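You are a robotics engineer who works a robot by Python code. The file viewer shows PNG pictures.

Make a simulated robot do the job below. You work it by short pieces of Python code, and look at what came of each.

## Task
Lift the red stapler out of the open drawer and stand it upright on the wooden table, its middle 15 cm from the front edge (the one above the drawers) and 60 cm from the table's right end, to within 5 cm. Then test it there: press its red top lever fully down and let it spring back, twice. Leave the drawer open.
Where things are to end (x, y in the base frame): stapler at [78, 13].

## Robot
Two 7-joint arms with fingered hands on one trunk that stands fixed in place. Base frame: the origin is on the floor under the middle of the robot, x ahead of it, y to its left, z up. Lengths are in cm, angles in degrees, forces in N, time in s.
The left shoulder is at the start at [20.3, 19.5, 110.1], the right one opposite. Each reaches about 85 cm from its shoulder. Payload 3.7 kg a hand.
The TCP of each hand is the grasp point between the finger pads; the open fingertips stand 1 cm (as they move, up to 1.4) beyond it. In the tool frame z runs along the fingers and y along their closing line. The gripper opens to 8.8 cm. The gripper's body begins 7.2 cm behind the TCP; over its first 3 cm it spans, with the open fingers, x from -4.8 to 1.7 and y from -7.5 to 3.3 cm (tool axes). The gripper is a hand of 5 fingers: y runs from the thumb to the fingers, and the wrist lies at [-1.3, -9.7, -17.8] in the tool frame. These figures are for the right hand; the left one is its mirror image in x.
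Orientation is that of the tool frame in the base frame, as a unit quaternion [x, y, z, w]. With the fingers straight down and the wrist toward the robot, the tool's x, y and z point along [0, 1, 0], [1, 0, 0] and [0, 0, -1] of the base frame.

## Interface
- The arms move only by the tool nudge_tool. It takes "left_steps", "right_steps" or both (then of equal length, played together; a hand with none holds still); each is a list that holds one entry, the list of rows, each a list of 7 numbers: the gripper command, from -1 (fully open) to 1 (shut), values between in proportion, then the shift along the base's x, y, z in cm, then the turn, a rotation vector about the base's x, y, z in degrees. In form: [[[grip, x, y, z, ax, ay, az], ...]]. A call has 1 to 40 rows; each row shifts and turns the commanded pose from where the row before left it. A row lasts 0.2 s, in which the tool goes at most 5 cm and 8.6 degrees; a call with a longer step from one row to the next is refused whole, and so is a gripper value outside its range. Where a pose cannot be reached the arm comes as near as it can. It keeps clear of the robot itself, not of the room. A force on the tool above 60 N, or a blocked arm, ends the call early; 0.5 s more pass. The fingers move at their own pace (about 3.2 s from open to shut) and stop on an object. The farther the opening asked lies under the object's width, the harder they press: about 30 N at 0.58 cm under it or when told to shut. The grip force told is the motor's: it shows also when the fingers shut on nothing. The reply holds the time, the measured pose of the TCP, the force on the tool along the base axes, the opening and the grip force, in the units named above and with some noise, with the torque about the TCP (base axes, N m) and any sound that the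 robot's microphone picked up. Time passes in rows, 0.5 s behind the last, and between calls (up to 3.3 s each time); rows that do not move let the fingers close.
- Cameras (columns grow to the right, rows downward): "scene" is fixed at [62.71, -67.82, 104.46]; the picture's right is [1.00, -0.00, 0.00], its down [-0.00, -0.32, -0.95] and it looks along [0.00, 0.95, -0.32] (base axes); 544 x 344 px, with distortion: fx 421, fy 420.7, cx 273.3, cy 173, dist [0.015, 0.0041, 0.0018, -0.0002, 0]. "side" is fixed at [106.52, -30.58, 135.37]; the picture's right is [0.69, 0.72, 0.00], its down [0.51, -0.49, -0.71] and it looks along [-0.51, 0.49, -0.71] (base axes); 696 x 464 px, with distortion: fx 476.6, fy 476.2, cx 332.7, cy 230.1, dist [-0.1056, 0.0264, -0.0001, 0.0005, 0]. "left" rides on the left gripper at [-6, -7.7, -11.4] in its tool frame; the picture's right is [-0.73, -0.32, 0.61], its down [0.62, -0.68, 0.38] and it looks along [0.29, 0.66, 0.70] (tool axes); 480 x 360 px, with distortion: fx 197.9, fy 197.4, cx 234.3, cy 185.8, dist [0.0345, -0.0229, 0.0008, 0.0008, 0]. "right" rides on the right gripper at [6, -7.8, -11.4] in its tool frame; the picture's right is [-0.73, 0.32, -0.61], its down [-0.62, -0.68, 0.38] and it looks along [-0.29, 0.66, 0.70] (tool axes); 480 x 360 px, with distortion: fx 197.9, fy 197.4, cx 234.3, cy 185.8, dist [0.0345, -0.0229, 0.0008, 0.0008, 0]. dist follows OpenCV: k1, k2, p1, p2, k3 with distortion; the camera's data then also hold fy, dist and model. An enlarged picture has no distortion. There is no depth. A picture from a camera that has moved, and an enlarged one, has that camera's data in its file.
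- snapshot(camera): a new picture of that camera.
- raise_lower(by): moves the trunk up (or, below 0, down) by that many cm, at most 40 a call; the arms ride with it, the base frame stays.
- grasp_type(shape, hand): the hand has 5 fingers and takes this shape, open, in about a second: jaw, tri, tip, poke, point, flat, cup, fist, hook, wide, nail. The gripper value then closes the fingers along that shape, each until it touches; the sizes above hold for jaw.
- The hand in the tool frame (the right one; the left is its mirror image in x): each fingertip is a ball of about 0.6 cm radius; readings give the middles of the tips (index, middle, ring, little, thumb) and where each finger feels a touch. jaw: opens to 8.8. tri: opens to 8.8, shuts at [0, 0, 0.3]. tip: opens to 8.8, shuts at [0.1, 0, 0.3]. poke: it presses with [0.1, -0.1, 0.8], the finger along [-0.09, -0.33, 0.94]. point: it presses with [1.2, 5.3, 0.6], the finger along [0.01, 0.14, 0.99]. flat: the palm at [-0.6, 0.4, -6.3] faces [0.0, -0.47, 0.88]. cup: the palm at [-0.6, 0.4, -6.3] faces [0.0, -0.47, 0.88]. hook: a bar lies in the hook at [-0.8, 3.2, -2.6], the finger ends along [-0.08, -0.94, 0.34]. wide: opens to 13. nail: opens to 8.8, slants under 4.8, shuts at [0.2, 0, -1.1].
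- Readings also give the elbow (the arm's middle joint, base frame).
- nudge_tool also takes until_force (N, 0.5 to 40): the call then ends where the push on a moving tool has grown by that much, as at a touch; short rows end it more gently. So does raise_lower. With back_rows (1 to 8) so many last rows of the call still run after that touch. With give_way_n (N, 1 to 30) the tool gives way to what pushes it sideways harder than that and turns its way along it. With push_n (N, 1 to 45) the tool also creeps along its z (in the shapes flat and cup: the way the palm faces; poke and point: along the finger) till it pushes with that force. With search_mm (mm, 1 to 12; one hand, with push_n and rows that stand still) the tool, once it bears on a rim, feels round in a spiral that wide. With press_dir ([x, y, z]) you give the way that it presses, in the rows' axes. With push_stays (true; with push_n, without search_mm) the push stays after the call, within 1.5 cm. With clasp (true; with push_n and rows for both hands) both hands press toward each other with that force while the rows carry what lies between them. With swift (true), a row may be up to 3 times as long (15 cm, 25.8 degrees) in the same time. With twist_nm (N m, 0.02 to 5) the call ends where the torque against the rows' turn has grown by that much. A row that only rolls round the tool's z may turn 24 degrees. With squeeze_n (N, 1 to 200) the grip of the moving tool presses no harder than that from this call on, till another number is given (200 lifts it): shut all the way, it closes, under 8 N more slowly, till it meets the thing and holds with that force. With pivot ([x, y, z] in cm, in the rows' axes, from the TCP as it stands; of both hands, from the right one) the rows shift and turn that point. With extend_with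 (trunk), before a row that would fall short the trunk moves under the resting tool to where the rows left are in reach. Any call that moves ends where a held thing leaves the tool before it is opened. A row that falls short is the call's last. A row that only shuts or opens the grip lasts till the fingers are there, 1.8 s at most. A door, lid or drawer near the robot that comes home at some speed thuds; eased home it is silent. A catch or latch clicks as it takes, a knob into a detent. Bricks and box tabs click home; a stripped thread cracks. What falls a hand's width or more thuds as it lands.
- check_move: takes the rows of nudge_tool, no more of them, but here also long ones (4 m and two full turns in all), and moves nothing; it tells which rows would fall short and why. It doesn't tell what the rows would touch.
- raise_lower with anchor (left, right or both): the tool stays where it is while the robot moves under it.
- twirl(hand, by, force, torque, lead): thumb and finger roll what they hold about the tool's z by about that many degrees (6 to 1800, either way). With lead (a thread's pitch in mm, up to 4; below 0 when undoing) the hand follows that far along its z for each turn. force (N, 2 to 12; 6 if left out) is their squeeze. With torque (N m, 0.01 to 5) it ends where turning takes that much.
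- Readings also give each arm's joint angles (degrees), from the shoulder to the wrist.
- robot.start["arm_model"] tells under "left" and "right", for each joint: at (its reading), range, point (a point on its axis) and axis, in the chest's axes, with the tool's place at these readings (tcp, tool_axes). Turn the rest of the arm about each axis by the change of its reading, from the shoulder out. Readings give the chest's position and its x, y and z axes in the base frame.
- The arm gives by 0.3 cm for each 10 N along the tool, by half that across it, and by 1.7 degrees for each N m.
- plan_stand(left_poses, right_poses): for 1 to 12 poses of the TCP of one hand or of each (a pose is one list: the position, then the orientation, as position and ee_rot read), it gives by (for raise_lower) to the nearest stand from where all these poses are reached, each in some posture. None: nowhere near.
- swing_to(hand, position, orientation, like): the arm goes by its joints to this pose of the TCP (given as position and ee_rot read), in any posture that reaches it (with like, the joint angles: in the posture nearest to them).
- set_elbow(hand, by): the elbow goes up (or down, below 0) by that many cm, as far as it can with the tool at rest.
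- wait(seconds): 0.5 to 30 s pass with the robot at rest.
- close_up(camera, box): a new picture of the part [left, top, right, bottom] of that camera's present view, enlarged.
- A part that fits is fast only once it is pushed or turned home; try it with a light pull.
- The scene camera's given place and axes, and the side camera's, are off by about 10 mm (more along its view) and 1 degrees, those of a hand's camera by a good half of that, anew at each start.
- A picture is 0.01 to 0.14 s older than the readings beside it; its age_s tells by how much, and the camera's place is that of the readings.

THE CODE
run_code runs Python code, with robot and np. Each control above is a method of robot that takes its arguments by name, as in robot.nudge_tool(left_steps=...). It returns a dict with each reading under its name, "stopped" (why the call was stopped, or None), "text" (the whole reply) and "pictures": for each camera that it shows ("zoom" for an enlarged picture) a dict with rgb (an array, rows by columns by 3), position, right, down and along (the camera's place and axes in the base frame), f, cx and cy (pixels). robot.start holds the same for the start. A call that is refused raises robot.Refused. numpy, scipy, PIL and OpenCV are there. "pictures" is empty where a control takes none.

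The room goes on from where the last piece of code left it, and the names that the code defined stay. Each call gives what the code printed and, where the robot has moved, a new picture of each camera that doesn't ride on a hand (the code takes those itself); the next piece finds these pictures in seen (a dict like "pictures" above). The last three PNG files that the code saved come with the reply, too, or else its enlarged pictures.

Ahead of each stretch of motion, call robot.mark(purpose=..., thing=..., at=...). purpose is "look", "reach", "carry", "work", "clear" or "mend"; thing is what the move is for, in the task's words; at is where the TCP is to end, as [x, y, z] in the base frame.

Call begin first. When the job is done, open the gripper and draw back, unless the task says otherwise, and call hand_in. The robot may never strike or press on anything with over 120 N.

Request:
begin()

```text
The code runs in /workdir/runs/start0.
time_s: 0.0
left_position: [55.51, 22.23, 100.24]
left_ee_rot: [0.707, 0.707, 0.001, 0.0]
left_wrist_force: [-0.3, -0.6, 0.2]
left_moment: [0.0, -0.01, -0.06]
left_grip_width: 8.77
left_grasp_force: 0.1
left_shape: jaw
left_fingertips: [[-0.54, 4.9, 0.22], [0.83, 4.99, 0.32], [2.37, 4.94, -0.05], [3.66, 4.83, -1.62], [0.01, -4.99, 0.14]]
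left_joint angles: [77.8, 51.7, -18.5, 141.5, 60.2, -115.0, 54.4]
left_elbow: [37.88, 45.3, 97.45]
right_position: [55.05, -23.1, 100.84]
right_ee_rot: [0.707, 0.708, 0.0, 0.001]
right_wrist_force: [-1.3, -0.3, -0.5]
right_moment: [0.0, 0.01, 0.0]
right_grip_width: 8.77
right_grasp_force: 0.0
right_shape: jaw
right_fingertips: [[0.53, 4.89, 0.25], [-0.89, 5.01, 0.37], [-2.28, 4.95, -0.08], [-3.69, 4.69, -1.55], [0.04, -4.96, 0.08]]
right_joint angles: [87.2, 64.9, -30.4, 141.2, -112.3, 102.5, -120.6]
right_elbow: [34.31, -48.96, 103.43]
trunk travel left (down, up): [-12.7, 28.9]
chest position: [18.67, -0.02, 111.11]
chest axes: [[0.8549, 0.0003, -0.5187], [-0.0004, 1.0, 0.0], [0.5187, 0.0002, 0.8549]]
at 0 s; pictures: scene, side
```

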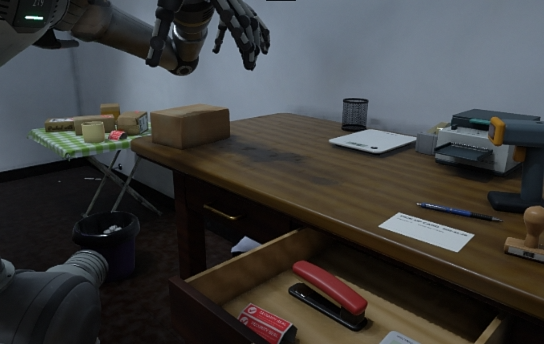

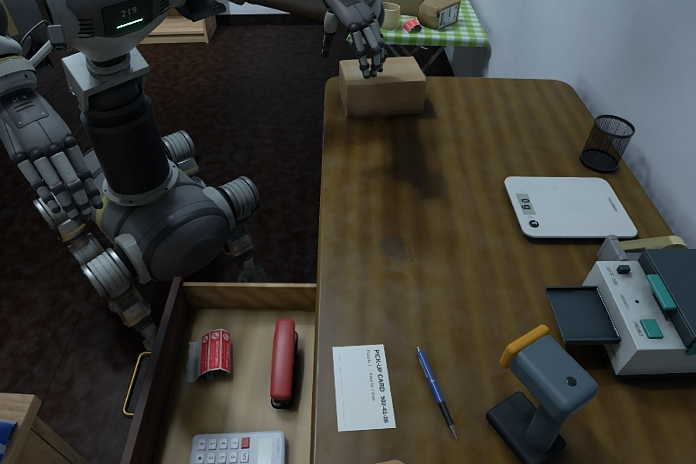

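```python
import numpy as np
from PIL import Image
print(robot.start.keys())
print(robot.start['arm_model'])
for k,v in robot.start['pictures'].items():
    print(k,{a:b for a,b in v.items() if a!='rgb'})
a=robot.close_up(camera='scene',box=[260,230,420,344]); 
b=robot.close_up(camera='side',box=[215,300,355,430])
print(a['text']);print(b['text'])
A=a['pictures']['zoom'];B=b['pictures']['zoom']
print({x:y for x,y in A.items() if x!='rgb'},A['rgb'].shape)
print({x:y for x,y in B.items() if x!='rgb'},B['rgb'].shape)
r=robot.snapshot(camera='right');R0=r['pictures']['right']
print({x:y for x,y in R0.items() if x!='rgb'})
Image.fromarray(A['rgb']).save('a.png');Image.fromarray(B['rgb']).save('b.png');Image.fromarray(R0['rgb']).resize((960,720)).save('c.png')
```

```text
dict_keys(['stopped', 'text', 'time_s', 'left_position', 'left_ee_rot', 'left_wrist_force', 'left_moment', 'left_grip_width', 'left_grasp_force', 'left_shape', 'left_fingertips', 'left_joint angles', 'left_elbow', 'right_position', 'right_ee_rot', 'right_wrist_force', 'right_moment', 'right_grip_width', 'right_grasp_force', 'right_shape', 'right_fingertips', 'right_joint angles', 'right_elbow', 'trunk travel left (down, up)', 'chest position', 'chest axes', 'pictures', 'arm_model'])
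{'left': {'at': [77.84, 51.69, -18.55, 141.46, 60.23, -115.05, 54.41], 'range': [[-66.0, 170.0], [-23.0, 147.0], [-147.0, 147.0], [2.0, 144.0], [-164.0, 164.0], [-115.0, 115.0], [-172.0, 172.0]], 'point': [[2.0, 12.5, 0.0], [2.0, 19.5, 0.0], [8.05, 27.33, -1.3], [23.5, 45.02, -1.72], [23.73, 38.79, 6.44], [19.61, 23.4, 19.95], [24.71, 23.4, 17.91]], 'axis': [[0.0, -1.0, 0.0], [0.2107, 0.0, 0.9775], [-0.606, -0.7847, 0.1306], [0.6602, -0.5877, -0.4677], [0.1974, 0.7366, -0.6469], [-0.3012, -0.5823, -0.7551], [-0.9287, -0.0003, 0.3707]], 'slides': [False, False, False, False, False, False, False], 'tcp': [37.11, 22.14, 9.77], 'tool_axes': [[-0.0004, 1.0, -0.0002], [0.855, 0.0005, 0.5186], [0.5186, 0.0, -0.855]]}, 'right': {'at': [87.18, 64.87, -30.43, 141.21, -112.35, 102.52, -120.6], 'range': [[-66.0, 170.0], [-23.0, 147.0], [-147.0, 147.0], [2.0, 144.0], [-164.0, 164.0], [-115.0, 115.0], [-172.0, 172.0]], 'point': [[2.0, -12.5, 0.0], [2.0, -19.5, 0.0], [6.24, -28.54, -0.21], [17.62, -48.98, 1.82], [19.42, -41.92, 9.07], [19.06, -24.37, 20.38], [24.17, -24.36, 18.34]], 'axis': [[0.0, -1.0, 0.0], [-0.0492, 0.0, -0.9988], [0.4242, -0.9053, -0.0209], [-0.7547, -0.3662, 0.5443], [-0.0171, 0.8404, 0.5417], [-0.3196, 0.5088, -0.7994], [0.9286, 0.0002, -0.3711]], 'slides': [False, False, False, False, False, False, False], 'tcp': [36.56, -23.1, 10.2], 'tool_axes': [[-0.0003, 1.0, -0.0002], [0.8552, 0.0003, 0.5182], [0.5182, 0.0, -0.8552]]}}
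scene {'position': array([ 62.71, -67.82, 104.46]), 'right': array([ 1.    , -0.0028,  0.    ]), 'down': array([-9.000e-04, -3.181e-01, -9.481e-01]), 'along': array([ 0.0027,  0.9481, -0.3181]), 'f': 421.0, 'cx': 273.3, 'cy': 173.0, 'fy': 420.7, 'dist': array([ 0.015 ,  0.0041,  0.0018, -0.0002,  0.    ]), 'model': 'radial', 'age_s': 0.081}
right {'position': array([ 47.38, -17.18, 112.34]), 'right': array([ 0.323 , -0.7256,  0.6075]), 'down': array([-0.6807, -0.6241, -0.3835]), 'along': array([ 0.6575, -0.2897, -0.6956]), 'f': 197.9, 'cx': 234.3, 'cy': 185.8, 'fy': 197.4, 'dist': array([ 0.0345, -0.0229,  0.0008,  0.0008,  0.    ]), 'model': 'radial', 'age_s': 0.021}
left {'position': array([ 47.5 ,  16.18, 111.55]), 'right': array([-0.3221, -0.7262, -0.6074]), 'down': array([-0.6815,  0.6232, -0.3836]), 'along': array([ 0.6571,  0.2904, -0.6955]), 'f': 197.9, 'cx': 234.3, 'cy': 185.8, 'fy': 197.4, 'dist': array([ 0.0345, -0.0229,  0.0008,  0.0008,  0.    ]), 'model': 'radial', 'age_s': 0.029}
side {'position': array([106.52, -30.58, 135.37]), 'right': array([0.6945, 0.7195, 0.    ]), 'down': array([ 0.5078, -0.4901, -0.7085]), 'along': array([-0.5098,  0.492 , -0.7057]), 'f': 476.6, 'cx': 332.7, 'cy': 230.1, 'fy': 476.2, 'dist': array([-1.056e-01,  2.640e-02, -1.000e-04,  5.000e-04,  0.000e+00]), 'model': 'radial', 'age_s': 0.066}
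3.04 times; it has an f, cx and cy of its own
3.40 times; it has an f, cx and cy of its own
{'position': array([ 62.71, -67.82, 104.46]), 'right': array([ 1.    , -0.0028,  0.    ]), 'down': array([-9.000e-04, -3.181e-01, -9.481e-01]), 'along': array([ 0.0027,  0.9481, -0.3181]), 'f': 1281.7, 'cx': 69.3, 'cy': -173.1, 'age_s': 0.081} (346, 544, 3)
{'position': array([106.52, -30.58, 135.37]), 'right': array([0.6945, 0.7195, 0.    ]), 'down': array([ 0.5078, -0.4901, -0.7085]), 'along': array([-0.5098,  0.492 , -0.7057]), 'f': 1621.9, 'cx': 515.0, 'cy': -238.8, 'age_s': 0.066} (460, 696, 3)
{'position': array([ 47.38, -17.18, 112.34]), 'right': array([ 0.323 , -0.7256,  0.6075]), 'down': array([-0.6807, -0.6241, -0.3835]), 'along': array([ 0.6575, -0.2897, -0.6956]), 'f': 197.9, 'cx': 234.3, 'cy': 185.8, 'fy': 197.4, 'dist': array([ 0.0345, -0.0229,  0.0008,  0.0008,  0.    ]), 'model': 'radial', 'age_s': 0.021}
at 0 s; pictures: a.png, b.png, c.png
```

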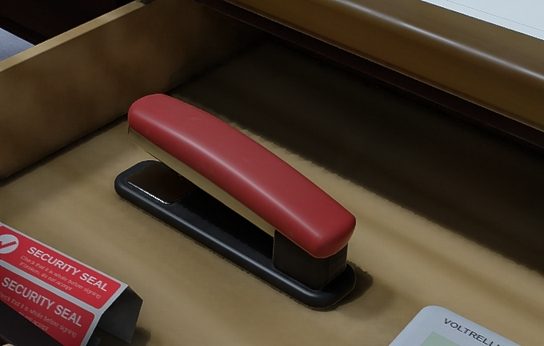

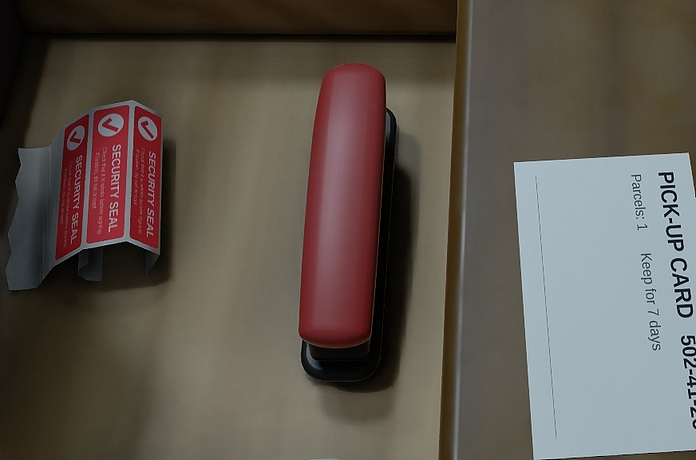

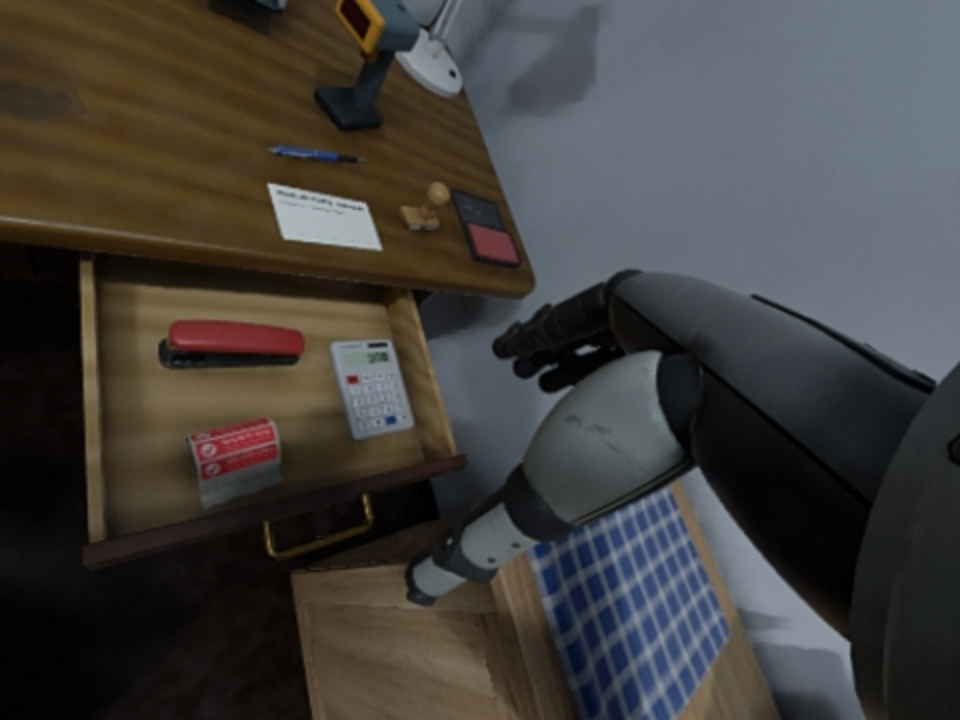

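```python
import cv2
from scipy.spatial.transform import Rotation as Rot
np.set_printoptions(precision=2,suppress=True)
def ray(P,u,v):
    K=np.array([[P['f'],0,P['cx']],[0,P.get('fy',P['f']),P['cy']],[0,0,1]])
    d=P.get('dist',None)
    d=np.zeros(5) if d is None else np.array(d,float)
    x,y=cv2.undistortPoints(np.array([[[u,v]]],float),K,d)[0,0]
    r=x*np.array(P['right'])+y*np.array(P['down'])+np.array(P['along'])
    return np.array(P['position'],float),r/np.linalg.norm(r)
def tri(*obs):
    M=np.zeros((3,3));b=np.zeros(3);rs=[ray(*o) for o in obs]
    for o,r in rs:
        Q=np.eye(3)-np.outer(r,r);M+=Q;b+=Q@o
    p=np.linalg.solve(M,b)
    return p,[round(float(np.linalg.norm(np.cross(p-o,r))),2) for o,r in rs]
def onz(P,u,v,z):
    o,r=ray(P,u,v);return o+r*(z-o[2])/r[2]
def proj(P,X):
    X=np.atleast_2d(X)-np.array(P['position'])
    C=np.stack([X@np.array(P['right']),X@np.array(P['down']),X@np.array(P['along'])],1)
    K=np.array([[P['f'],0,P['cx']],[0,P.get('fy',P['f']),P['cy']],[0,0,1]])
    d=P.get('dist',None)
    d=np.zeros(5) if d is None else np.array(d,float)
    return cv2.projectPoints(C,np.zeros(3),np.zeros(3),K,d)[0][:,0]
def save(P,name,s=2,box=None):
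    im=Image.fromarray(P['rgb'])
    if box: im=im.crop(box)
    im.resize((int(im.width*s),int(im.height*s)),Image.BICUBIC).save(name)
S0=robot.start['pictures']['scene'];D0=robot.start['pictures']['side'];L0=robot.start['pictures']['left']
save(S0,'a.png',2.5);save(D0,'b.png',2);save(L0,'c.png',2)
```

```text
at 0 s; pictures: a.png, b.png, c.png
```

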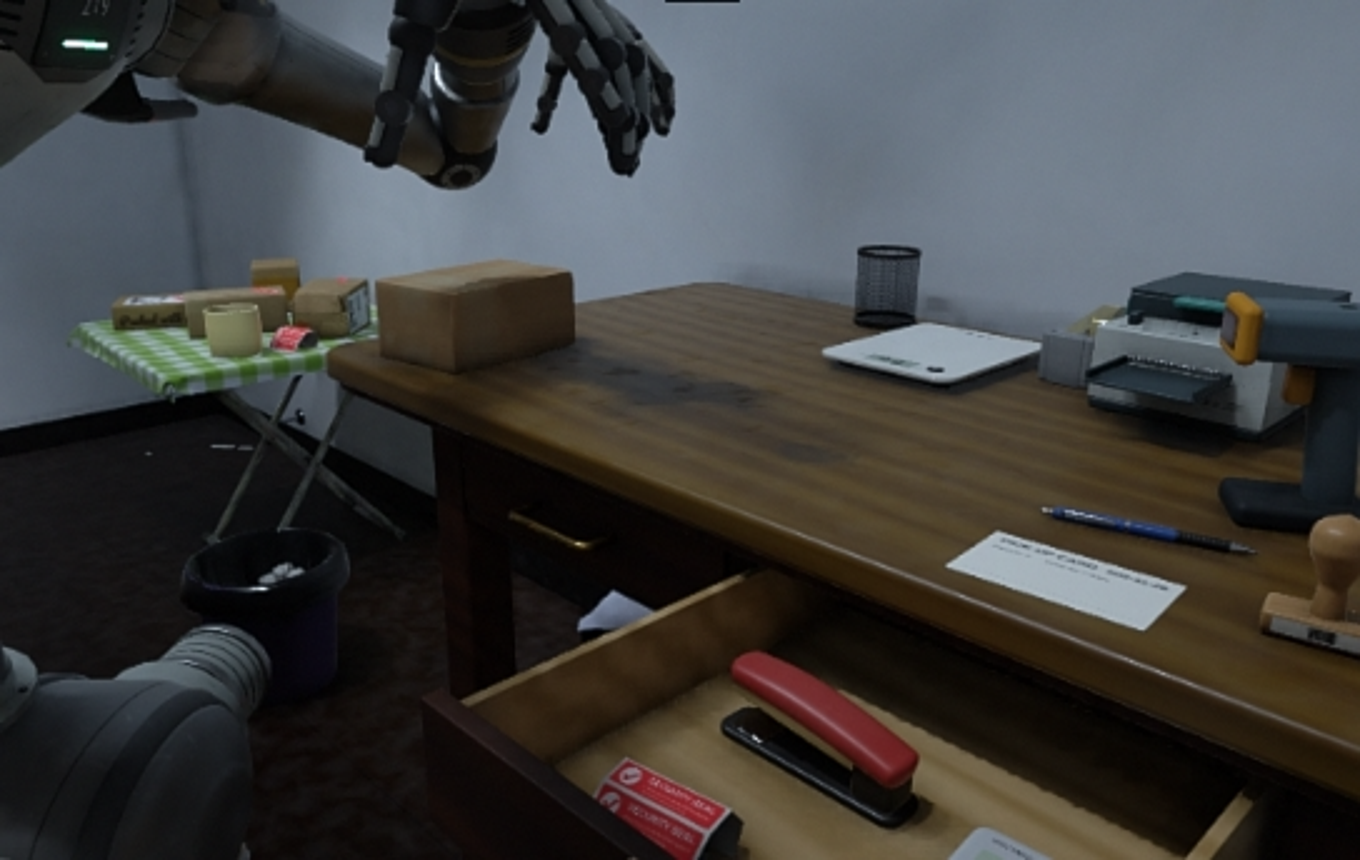

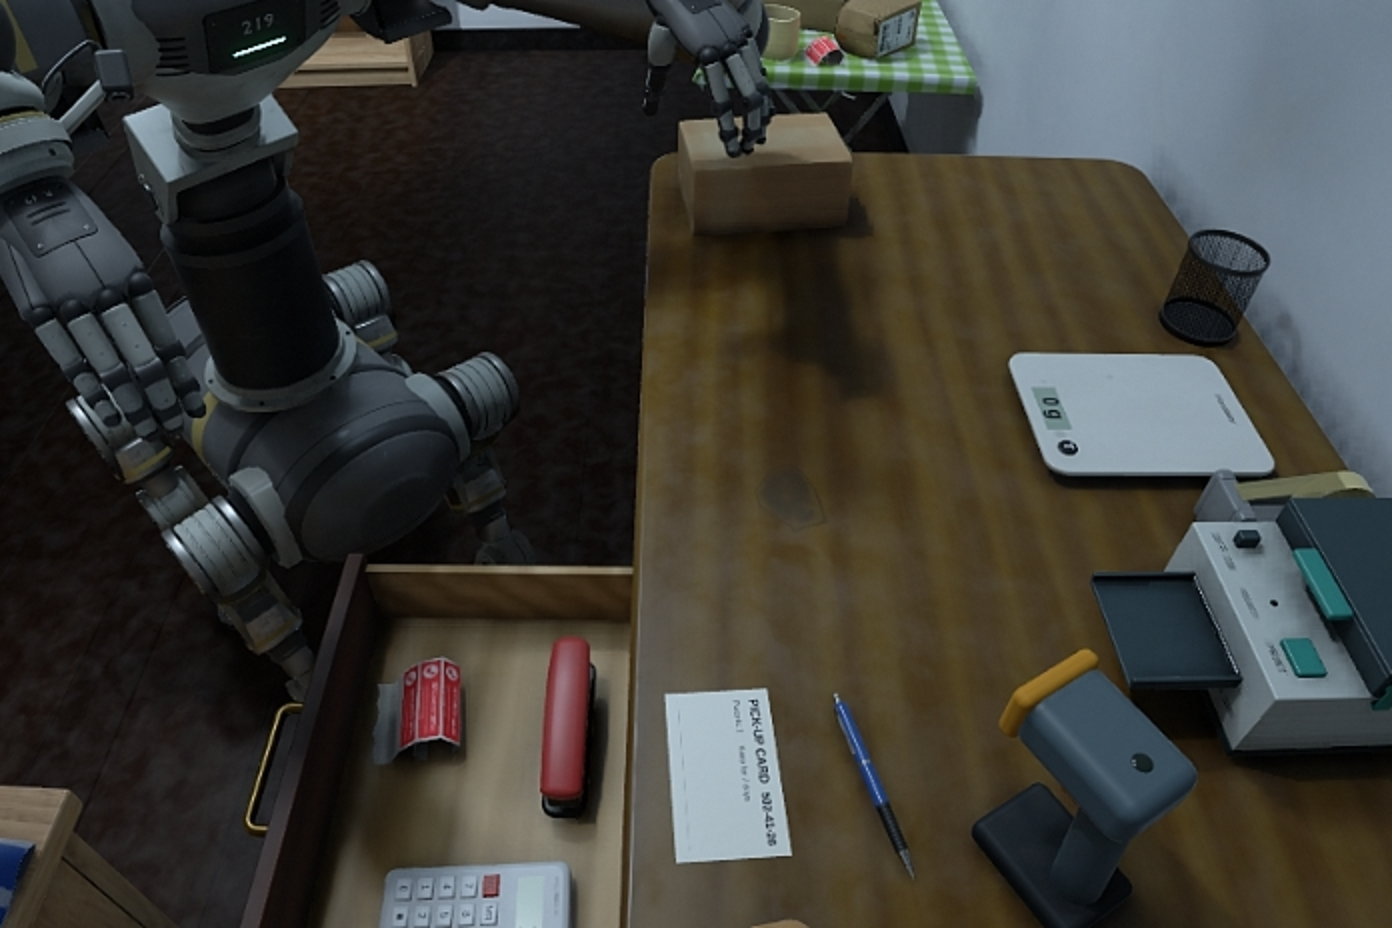

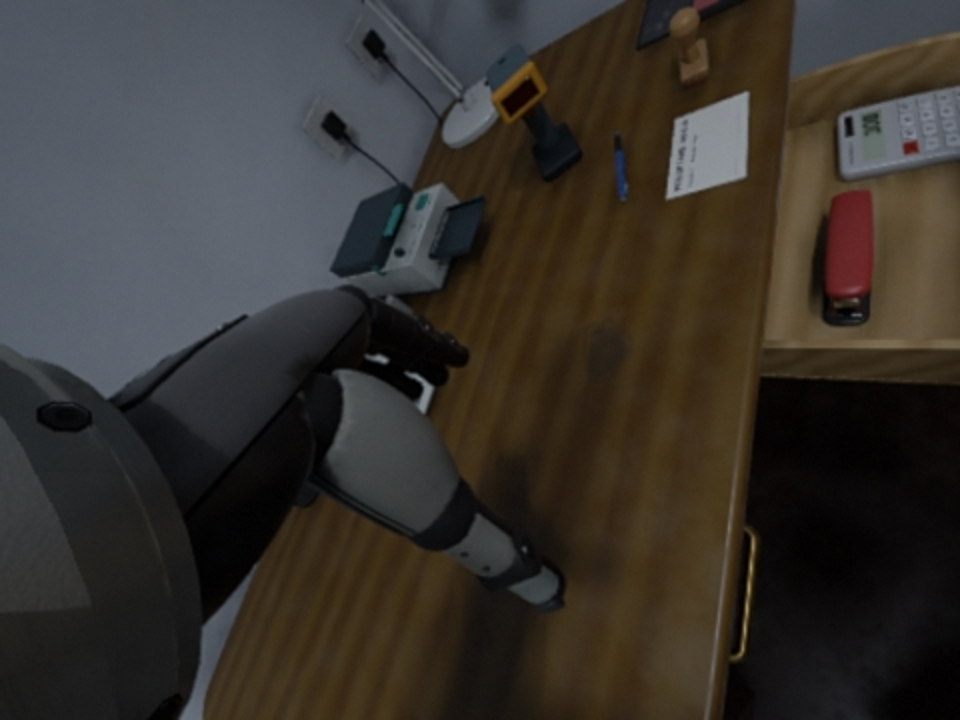

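```python
def zoom(cam,box):
    r=robot.close_up(camera=cam,box=box);return r['pictures']['zoom']
ZR=zoom('right',[30,60,250,225]);ZL=zoom('left',[280,30,480,200])
save(ZR,'a.png',2.5);save(ZL,'b.png',2.5)
print(ZR['rgb'].shape,ZL['rgb'].shape)
c={'c1':[(S0,947/2.5,566/2.5),(D0,665/2,694/2),(R0,282/2,238/2),(L0,747/2,177/2)],
'c2':[(S0,997/2.5,530/2.5),(D0,767/2,688/2),(R0,267/2,183/2),(L0,666/2,199/2)],
'c3':[(S0,1187/2.5,586/2.5),(D0,791/2,855/2),(R0,366/2,203/2),(L0,675/2,119/2)],
'c4':[(S0,1144/2.5,630/2.5),(D0,676/2,862/2),(R0,382/2,250/2),(L0,749/2,91/2)]}
for k,o in c.items(): print(k,tri(*o),tri(*o[:2]),tri(*o[2:]))
```

```text
(358, 480, 3) (358, 480, 3)
c1 (array([79.81, -5.15, 73.95]), [0.44, 0.38, 0.69, 1.05]) (array([80.04, -5.01, 74.28]), [0.21, 0.21]) (array([80.03, -5.4 , 73.3 ]), [0.81, 0.81])
c2 (array([84.77,  0.53, 74.03]), [0.37, 0.43, 0.71, 0.99]) (array([84.92,  0.68, 74.34]), [0.22, 0.22]) (array([85.23,  0.34, 73.23]), [0.76, 0.76])
c3 (array([94.34, -7.81, 74.  ]), [0.31, 0.49, 0.8, 1.02]) (array([94.47, -7.57, 74.18]), [0.29, 0.29]) (array([94.91, -8.11, 73.31]), [0.84, 0.84])
c4 (array([ 89.32, -13.48,  73.98]), [0.29, 0.46, 0.85, 1.08]) (array([ 89.5 , -13.18,  74.13]), [0.21, 0.21]) (array([ 89.83, -13.89,  73.26]), [0.9, 0.9])
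at 0 s; pictures: a.png, b.png
```

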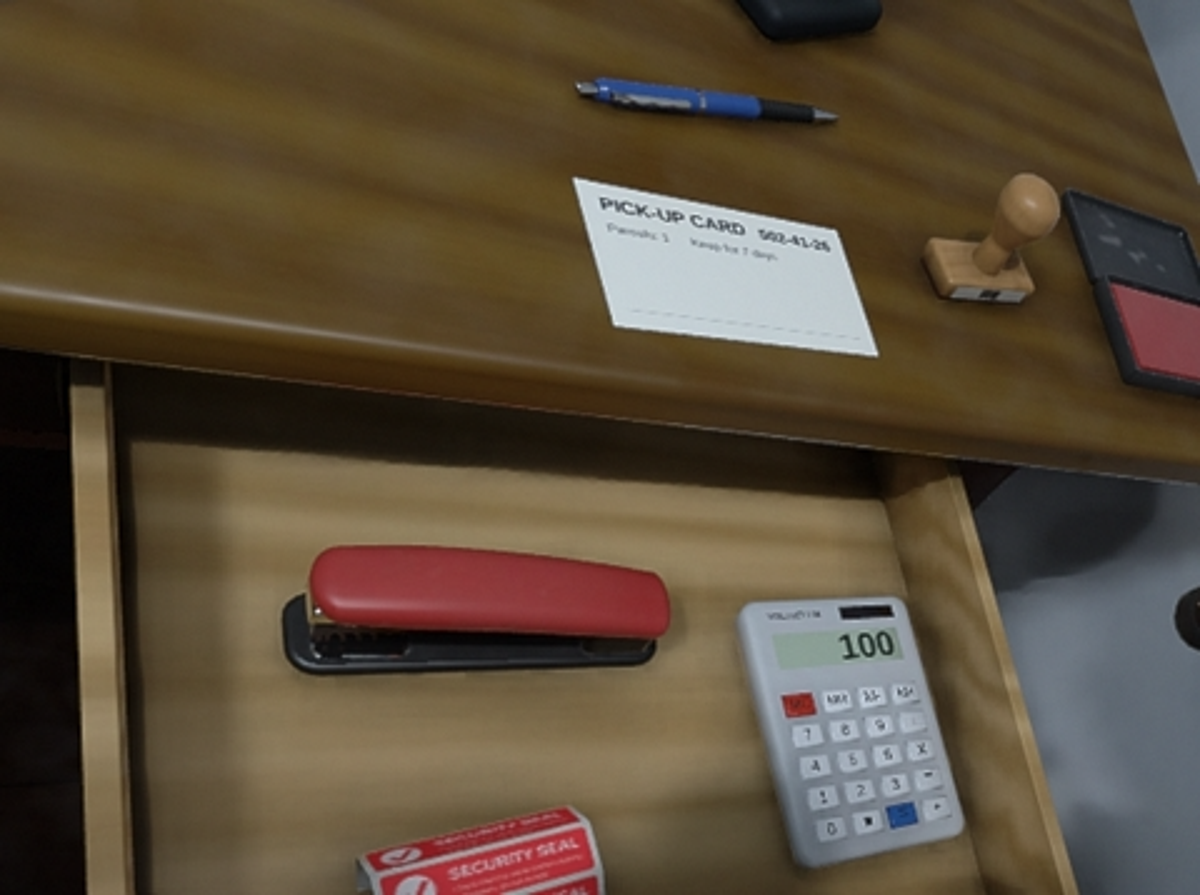

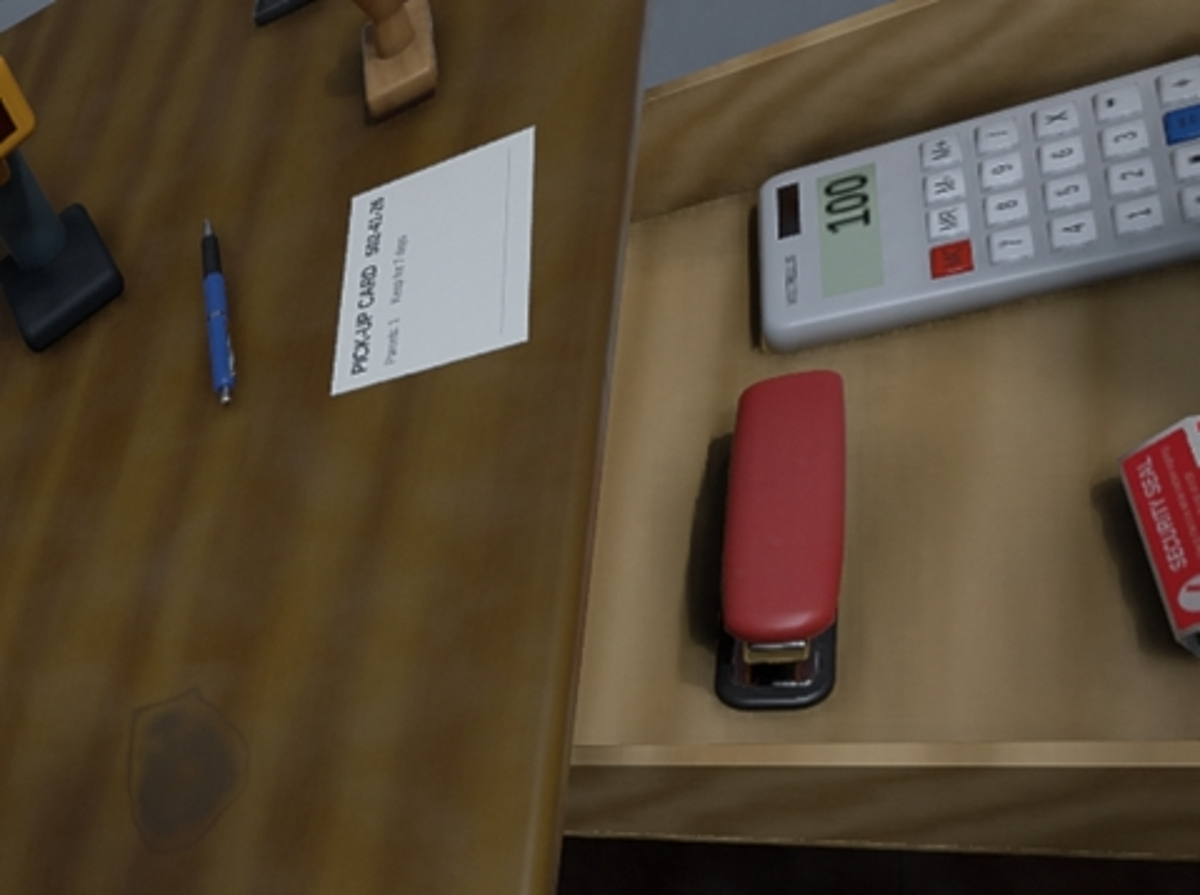

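```python
ZS1=zoom('scene',[130,0,290,100]);ZD1=zoom('side',[300,0,420,90]);ZD2=zoom('side',[0,130,150,240])
st=robot.start
def tips(st,h):
    R=Rot.from_quat(st[h+'_ee_rot']);return np.array(st[h+'_position'])+R.apply(st[h+'_fingertips'])
def mark(P,pts,name,s=2,col=(0,255,0)):
    im=cv2.resize(np.ascontiguousarray(P['rgb']),None,fx=s,fy=s,interpolation=cv2.INTER_CUBIC)
    im=(255*(im/255.)**0.7).astype(np.uint8)
    for u,v in proj(P,pts):
        if abs(u)<5000 and abs(v)<5000: cv2.circle(im,(int((u+.5)*s),int((v+.5)*s)),3,col,-1)
    Image.fromarray(im).save(name)
T=np.vstack([tips(st,'left'),tips(st,'right')]);print(T)
mark(ZS1,T,'a.png');mark(ZD1,T,'b.png');mark(ZD2,T,'c.png')
```

```text
[[ 60.41  21.69 100.03]
 [ 60.5   23.06  99.93]
 [ 60.45  24.6  100.3 ]
 [ 60.34  25.89 101.87]
 [ 50.52  22.24 100.09]
 [ 59.94 -22.56 100.6 ]
 [ 60.06 -23.98 100.48]
 [ 60.   -25.37 100.93]
 [ 59.74 -26.78 102.4 ]
 [ 50.09 -23.07 100.75]]
at 0 s; pictures: a.png, b.png, c.png
```

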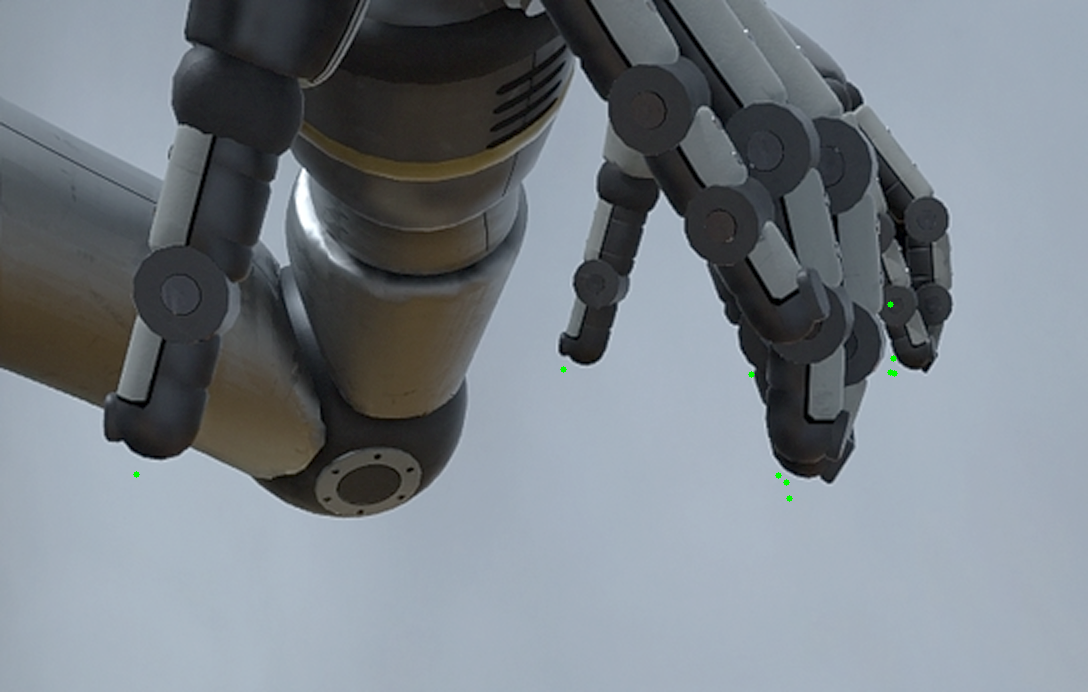

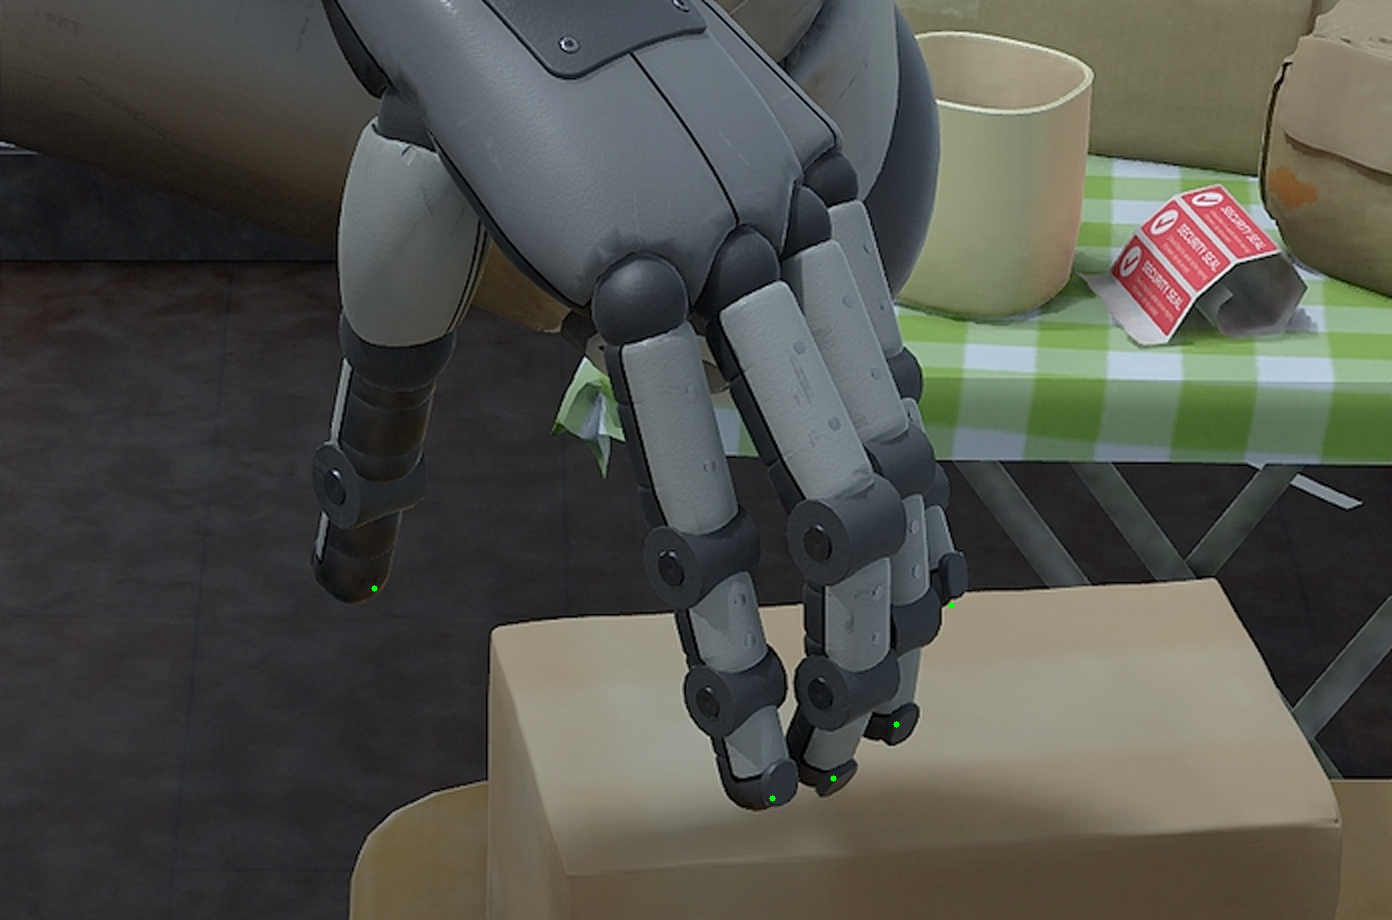

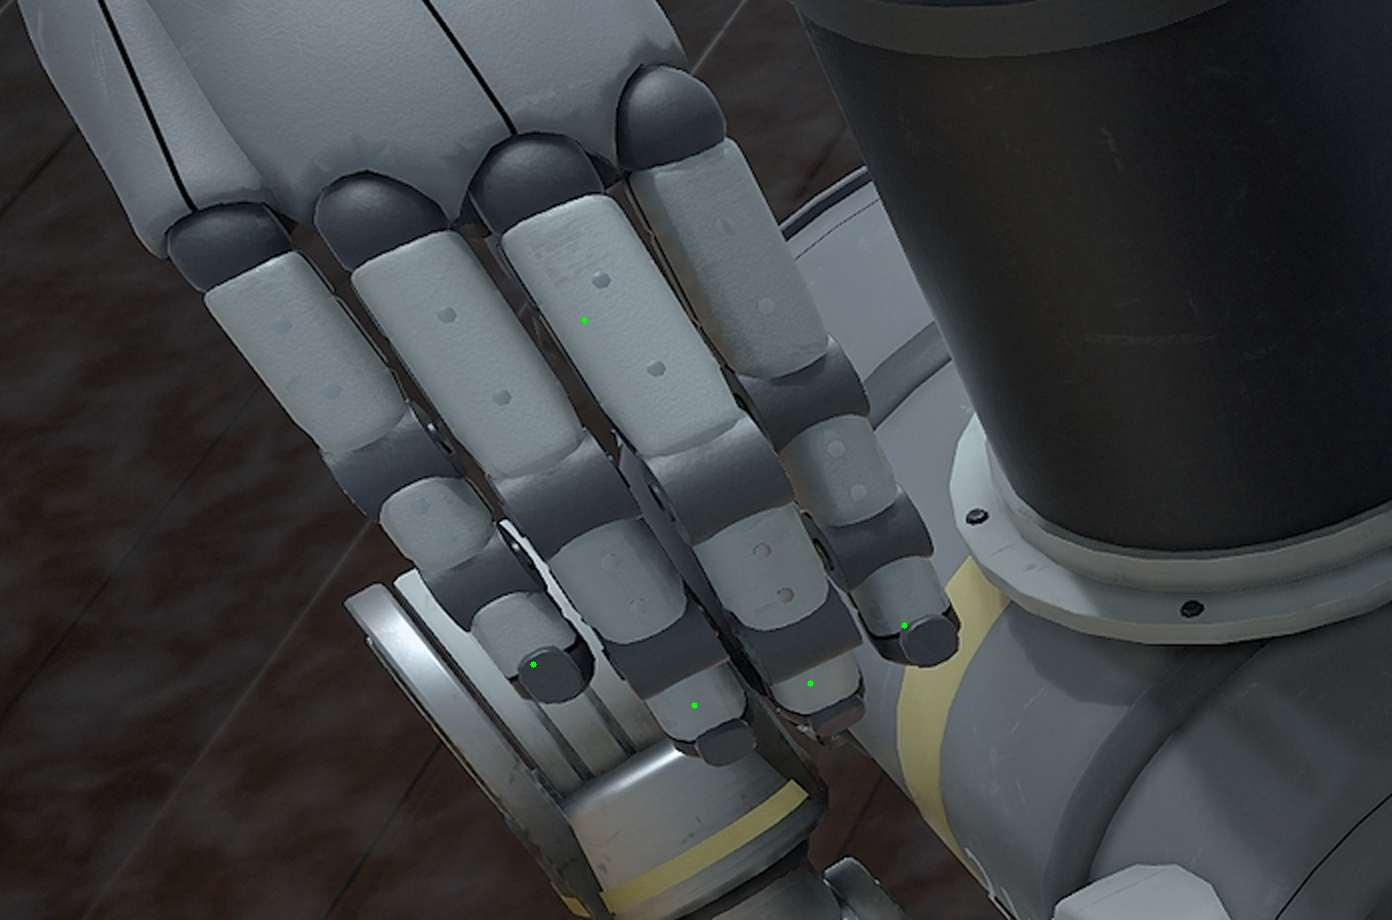

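```python
ZS2=zoom('scene',[290,180,544,344]);ZD3=zoom('side',[160,265,470,464])
mark(ZS2,T,'a.png',2.5);mark(ZD3,T,'b.png')
mark(R0,T,'c1.png',2);mark(L0,T[:5],'c2.png',2)
im=Image.new('RGB',(1200,720));im.paste(Image.open('c1.png').crop((200,0,800,720)),(0,0));im.paste(Image.open('c2.png').crop((200,0,800,720)),(600,0));im.save('c.png')
import os;os.remove('c1.png');os.remove('c2.png')
```

```text
at 0 s; pictures: a.png, b.png, c.png
```

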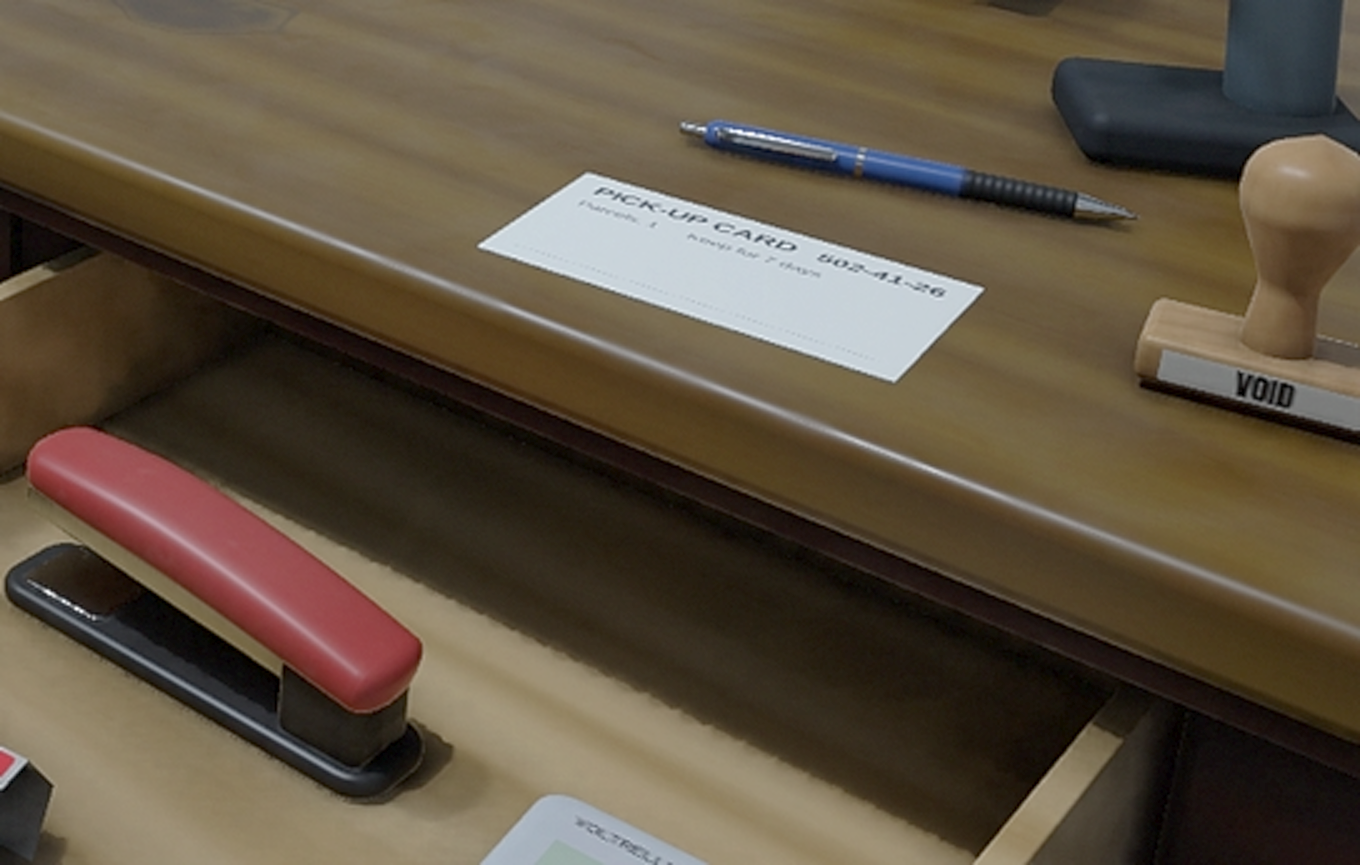

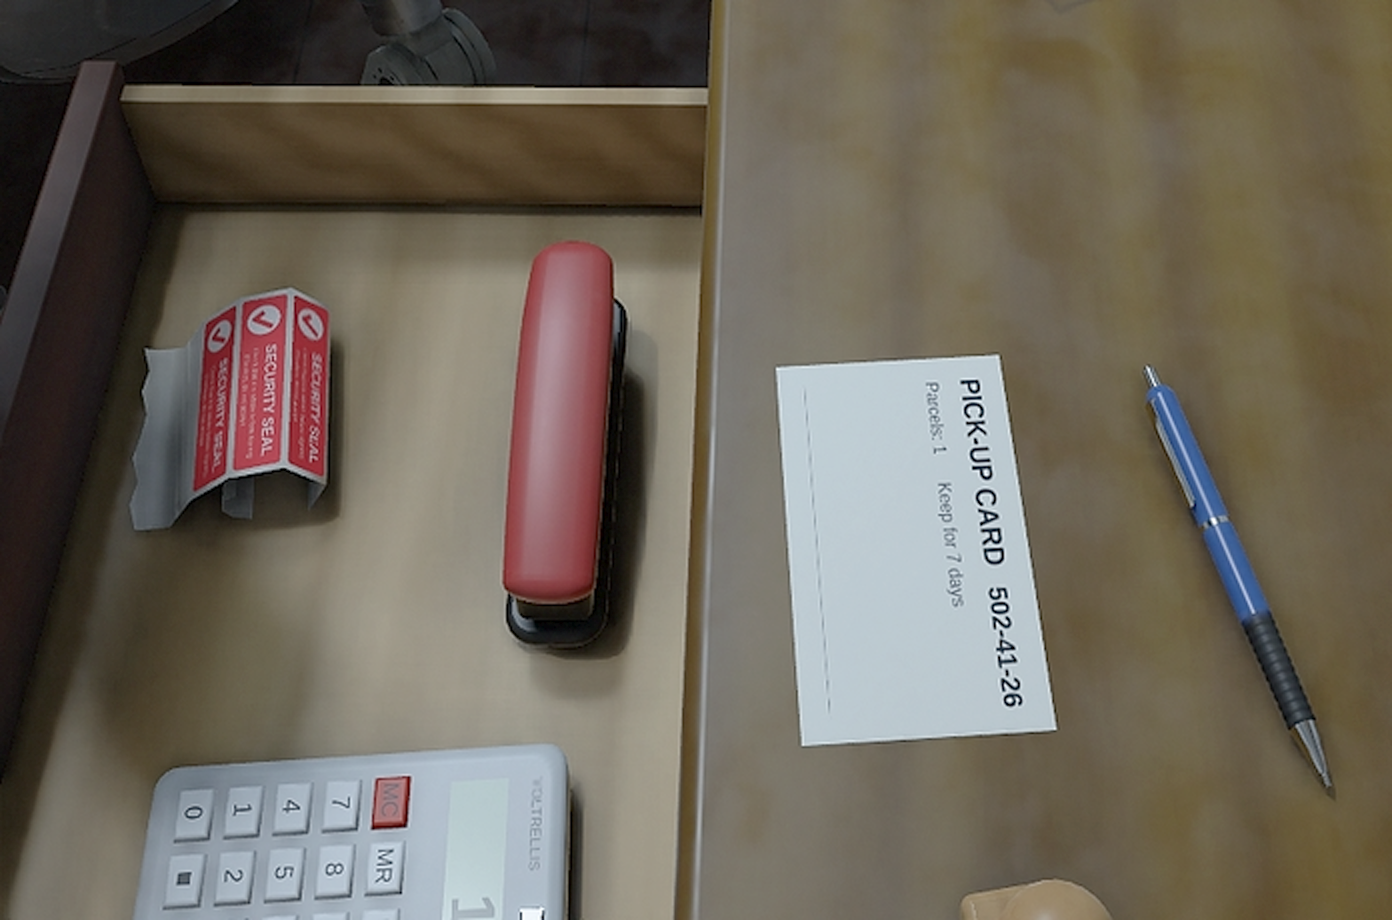

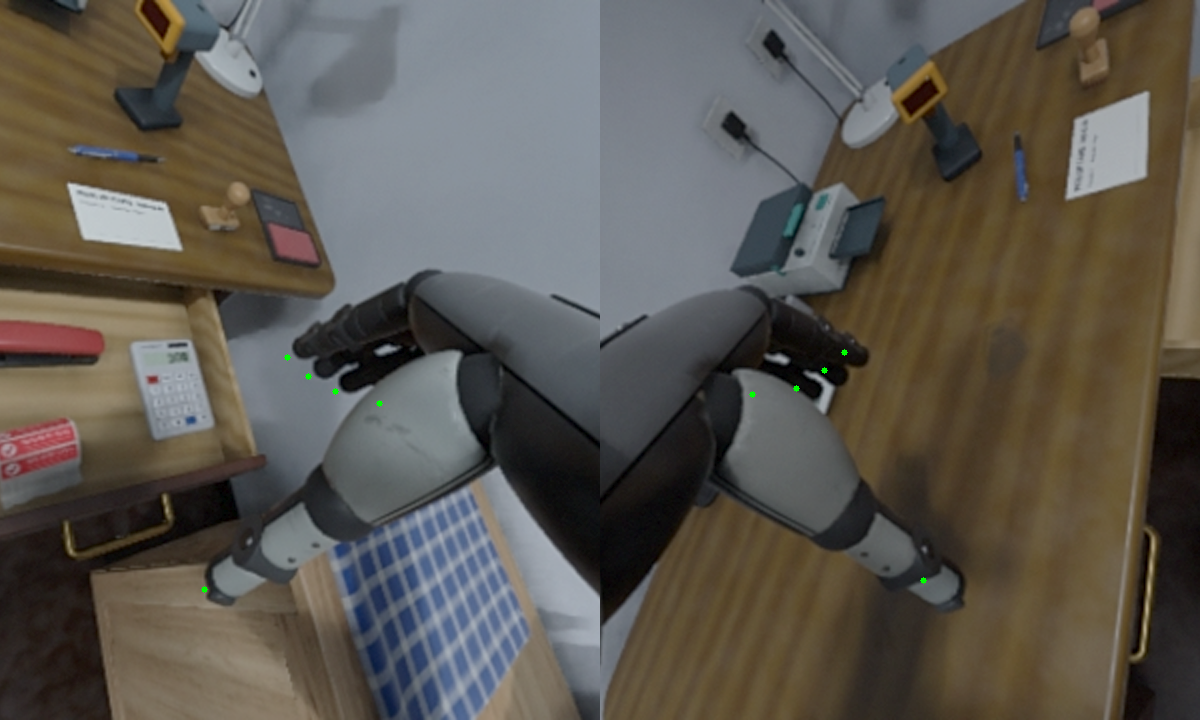

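```python
from scipy.optimize import least_squares
def px(u,v,s): return (u/s-.5,v/s-.5)
obs=[]
def add(cam,P,s,d,sig=1.5):
    for k,(u,v) in d.items(): obs.append((cam,P,k,np.array(px(u,v,s)),sig/s))
add('scene',ZS2,2.5,dict(c1=(477,246),c2=(587,172),c3=(985,288),c4=(894,382),pt=(1138,217),pp=(680,127)),2)
add('side',ZD3,2,dict(c1=(776,367),c2=(999,355),c3=(1057,730),c4=(802,746),pt=(1332,792),pp=(1147,367),mc=(392,801),dc=(124,86)),2)
add('right',ZR,2.5,dict(c1=(614,325),c2=(572,177),c3=(836,229),c4=(879,357),pt=(838,119),pp=(576,88),mc=(799,704)),2)
add('left',ZL,2.5,dict(c1=(528,341),c2=(331,396),c3=(352,197),c4=(535,125),pt=(206,219),pp=(226,404),mc=(951,257)),2)
add('scene',S0,2.5,dict(dc=(461,701),b1=(455,373),b2=(575,342),sb=(936,369)),2)
add('side',D0,2,dict(b1=(694,235),b2=(847,225),sb=(1068,447)),2)
add('right',R0,2,dict(dc=(88,543)),2)
add('scene',ZS1,2,{9:(158,420),4:(586,345),0:(912,350),7:(803,440)},7)
add('side',ZD1,2,{4:(353,570),0:(755,775),1:(822,755)},8)
add('side',ZD2,2,{5:(908,622),8:(545,660),7:(706,715),6:(815,690)},12)
add('right',R0,2,{9:(425,583),5:(505,346),6:(525,366),7:(550,381)},4)
add('left',L0,2,{4:(543,586),0:(457,355),1:(437,374),2:(410,390)},4)
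cams=['scene','side','right','left']
def corr(P,c):
    M=np.stack([P['right'],P['down'],P['along']],1)
    Q=dict(P);Q['position']=np.array(P['position'])+M@c[:3]
    M2=M@Rot.from_rotvec(np.radians(c[3:])).as_matrix()
    Q['right'],Q['down'],Q['along']=M2.T;return Q
def BA():
    names=sorted({o[2] for o in obs if isinstance(o[2],str)})
    X0=[tri(*[(o[1],*o[3]) for o in obs if o[2]==n])[0] for n in names]
    def res(p):
        C=dict(zip(cams,p[:24].reshape(4,6)));X=dict(zip(names,p[24:].reshape(-1,3)));r=[]
        for cam,P,k,uv,sg in obs:
            r+=list((proj(corr(P,C[cam]),X[k] if isinstance(k,str) else T[k])[0]-uv)/sg)
        for c in cams:
            r+=list(C[c]/(np.array([.8,.8,1.2,.8,.8,.8])*(1 if c in('scene','side') else .6)))
        zs=np.array([X[k][2] for k in('c1','c2','c3','c4','b1','b2')]);r+=list((zs-zs.mean())/np.array([.03]*4+[.2]*2))
        return np.array(r)
    s=least_squares(res,np.r_[np.zeros(24),np.ravel(X0)])
    print('cost',s.cost,len(s.fun),np.abs(s.fun).max())
    return dict(zip(cams,s.x[:24].reshape(4,6))),dict(zip(names,s.x[24:].reshape(-1,3)))
C,X=BA();print(C);print(X)
```

```text
cost 15.75436629088888 140 1.5490581552594935
{'scene': array([ 0.03,  0.53, -0.22, -0.12, -0.35, -0.51]), 'side': array([-0.41, -0.1 , -0.26, -0.36,  0.38,  0.45]), 'right': array([-0.53,  0.48,  0.35,  0.27, -0.58,  0.  ]), 'left': array([-0.56, -0.16, -0.09,  0.11, -0.04, -0.24])}
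{'b1': array([37.48, 41.53, 73.63]), 'b2': array([48.88, 56.76, 73.55]), 'c1': array([79.8 , -5.04, 73.59]), 'c2': array([84.81,  0.73, 73.59]), 'c3': array([94.45, -7.63, 73.59]), 'c4': array([ 89.41, -13.4 ,  73.59]), 'dc': array([ 48.87, -12.66,  67.95]), 'mc': array([ 77.72, -21.56,  62.29]), 'pp': array([88.79,  3.7 , 74.  ]), 'pt': array([101.21,  -3.42,  73.97]), 'sb': array([88.48, 38.27, 75.5 ])}
at 0 s; pictures: none, as the robot has not moved
```

```python
def cc(P,cam): return corr(P,C[cam])
zs,zd,zr,zl=cc(ZS2,'scene'),cc(ZD3,'side'),cc(ZR,'right'),cc(ZL,'left')
a_,b_=cc(A,'scene'),cc(B,'side');d0=cc(D0,'side');s0=cc(S0,'scene');r0=cc(R0,'right');l0=cc(L0,'left')
print('edge',onz(zd,*px(711,0,2),72),onz(zd,*px(676,915,2),72),onz(d0,*px(650,200,2),72))
print('corner right',onz(r0,*px(530,265,2),73.3),onz(r0,*px(470,105,2),73.3))
# floor of the drawer
for z in (59,60,61,62): print(z,onz(zd,*px(158,203,2),z),onz(zd,*px(700,209,2),z),onz(zs,*px(100,424,2.5),z),onz(zs,*px(270,335,2.5),z))
print('wall top',onz(zd,*px(123,101,2),67.95),onz(zd,*px(706,104,2),67.95))
print('red front',tri((zd,*px(574,243,2)),(zr,*px(312,582,2.5)),(zl,*px(778,630,2.5)),(zs,*px(48,440,2.5))))
print('red rear',tri((zd,*px(548,592,2)),(zr,*px(668,600,2.5)),(zl,*px(790,375,2.5)),(zs,*px(395,675,2.5))))
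print('base front',tri((zr,*px(285,632,2.5)),(zl,*px(775,705,2.5)),(zs,*px(22,565,2.5))))
print('base rear',tri((zd,*px(553,642,2)),(zs,*px(402,778,2.5))))
Z1=zoom('scene',[280,250,380,340]);Z2=zoom('right',[70,145,160,200])
mark(Z1,T,'a.png',2);mark(Z2,T,'b.png',2.5)
```

```text
edge [65.21  5.61 72.  ] [ 89.82 -18.92  72.  ] [25.62 45.45 72.  ]
corner right [114.93 -33.95  73.3 ] [144.   -5.   73.3]
59 [ 48.13 -12.83  59.  ] [65.45  4.27 59.  ] [69.39  8.91 59.  ] [77.12 16.38 59.  ]
60 [ 48.89 -13.06  60.  ] [65.98  3.82 60.  ] [69.24  7.19 60.  ] [76.8 14.5 60. ]
61 [ 49.65 -13.3   61.  ] [66.52  3.36 61.  ] [69.09  5.48 61.  ] [76.48 12.62 61.  ]
62 [ 50.41 -13.54  62.  ] [67.05  2.9  62.  ] [68.94  3.77 62.  ] [76.16 10.74 62.  ]
wall top [ 49.52 -13.17  67.95] [66.58  3.9  67.95]
red front (array([66.73, -3.7 , 65.81]), [0.1, 0.08, 0.12, 0.14])
red rear (array([ 76.54, -13.46,  64.14]), [0.1, 0.21, 0.12, 0.35])
base front (array([66.18, -3.32, 60.86]), [0.24, 0.12, 0.36])
base rear (array([ 76.67, -13.62,  60.44]), [0.08, 0.08])
at 0 s; pictures: a.png, b.png
```

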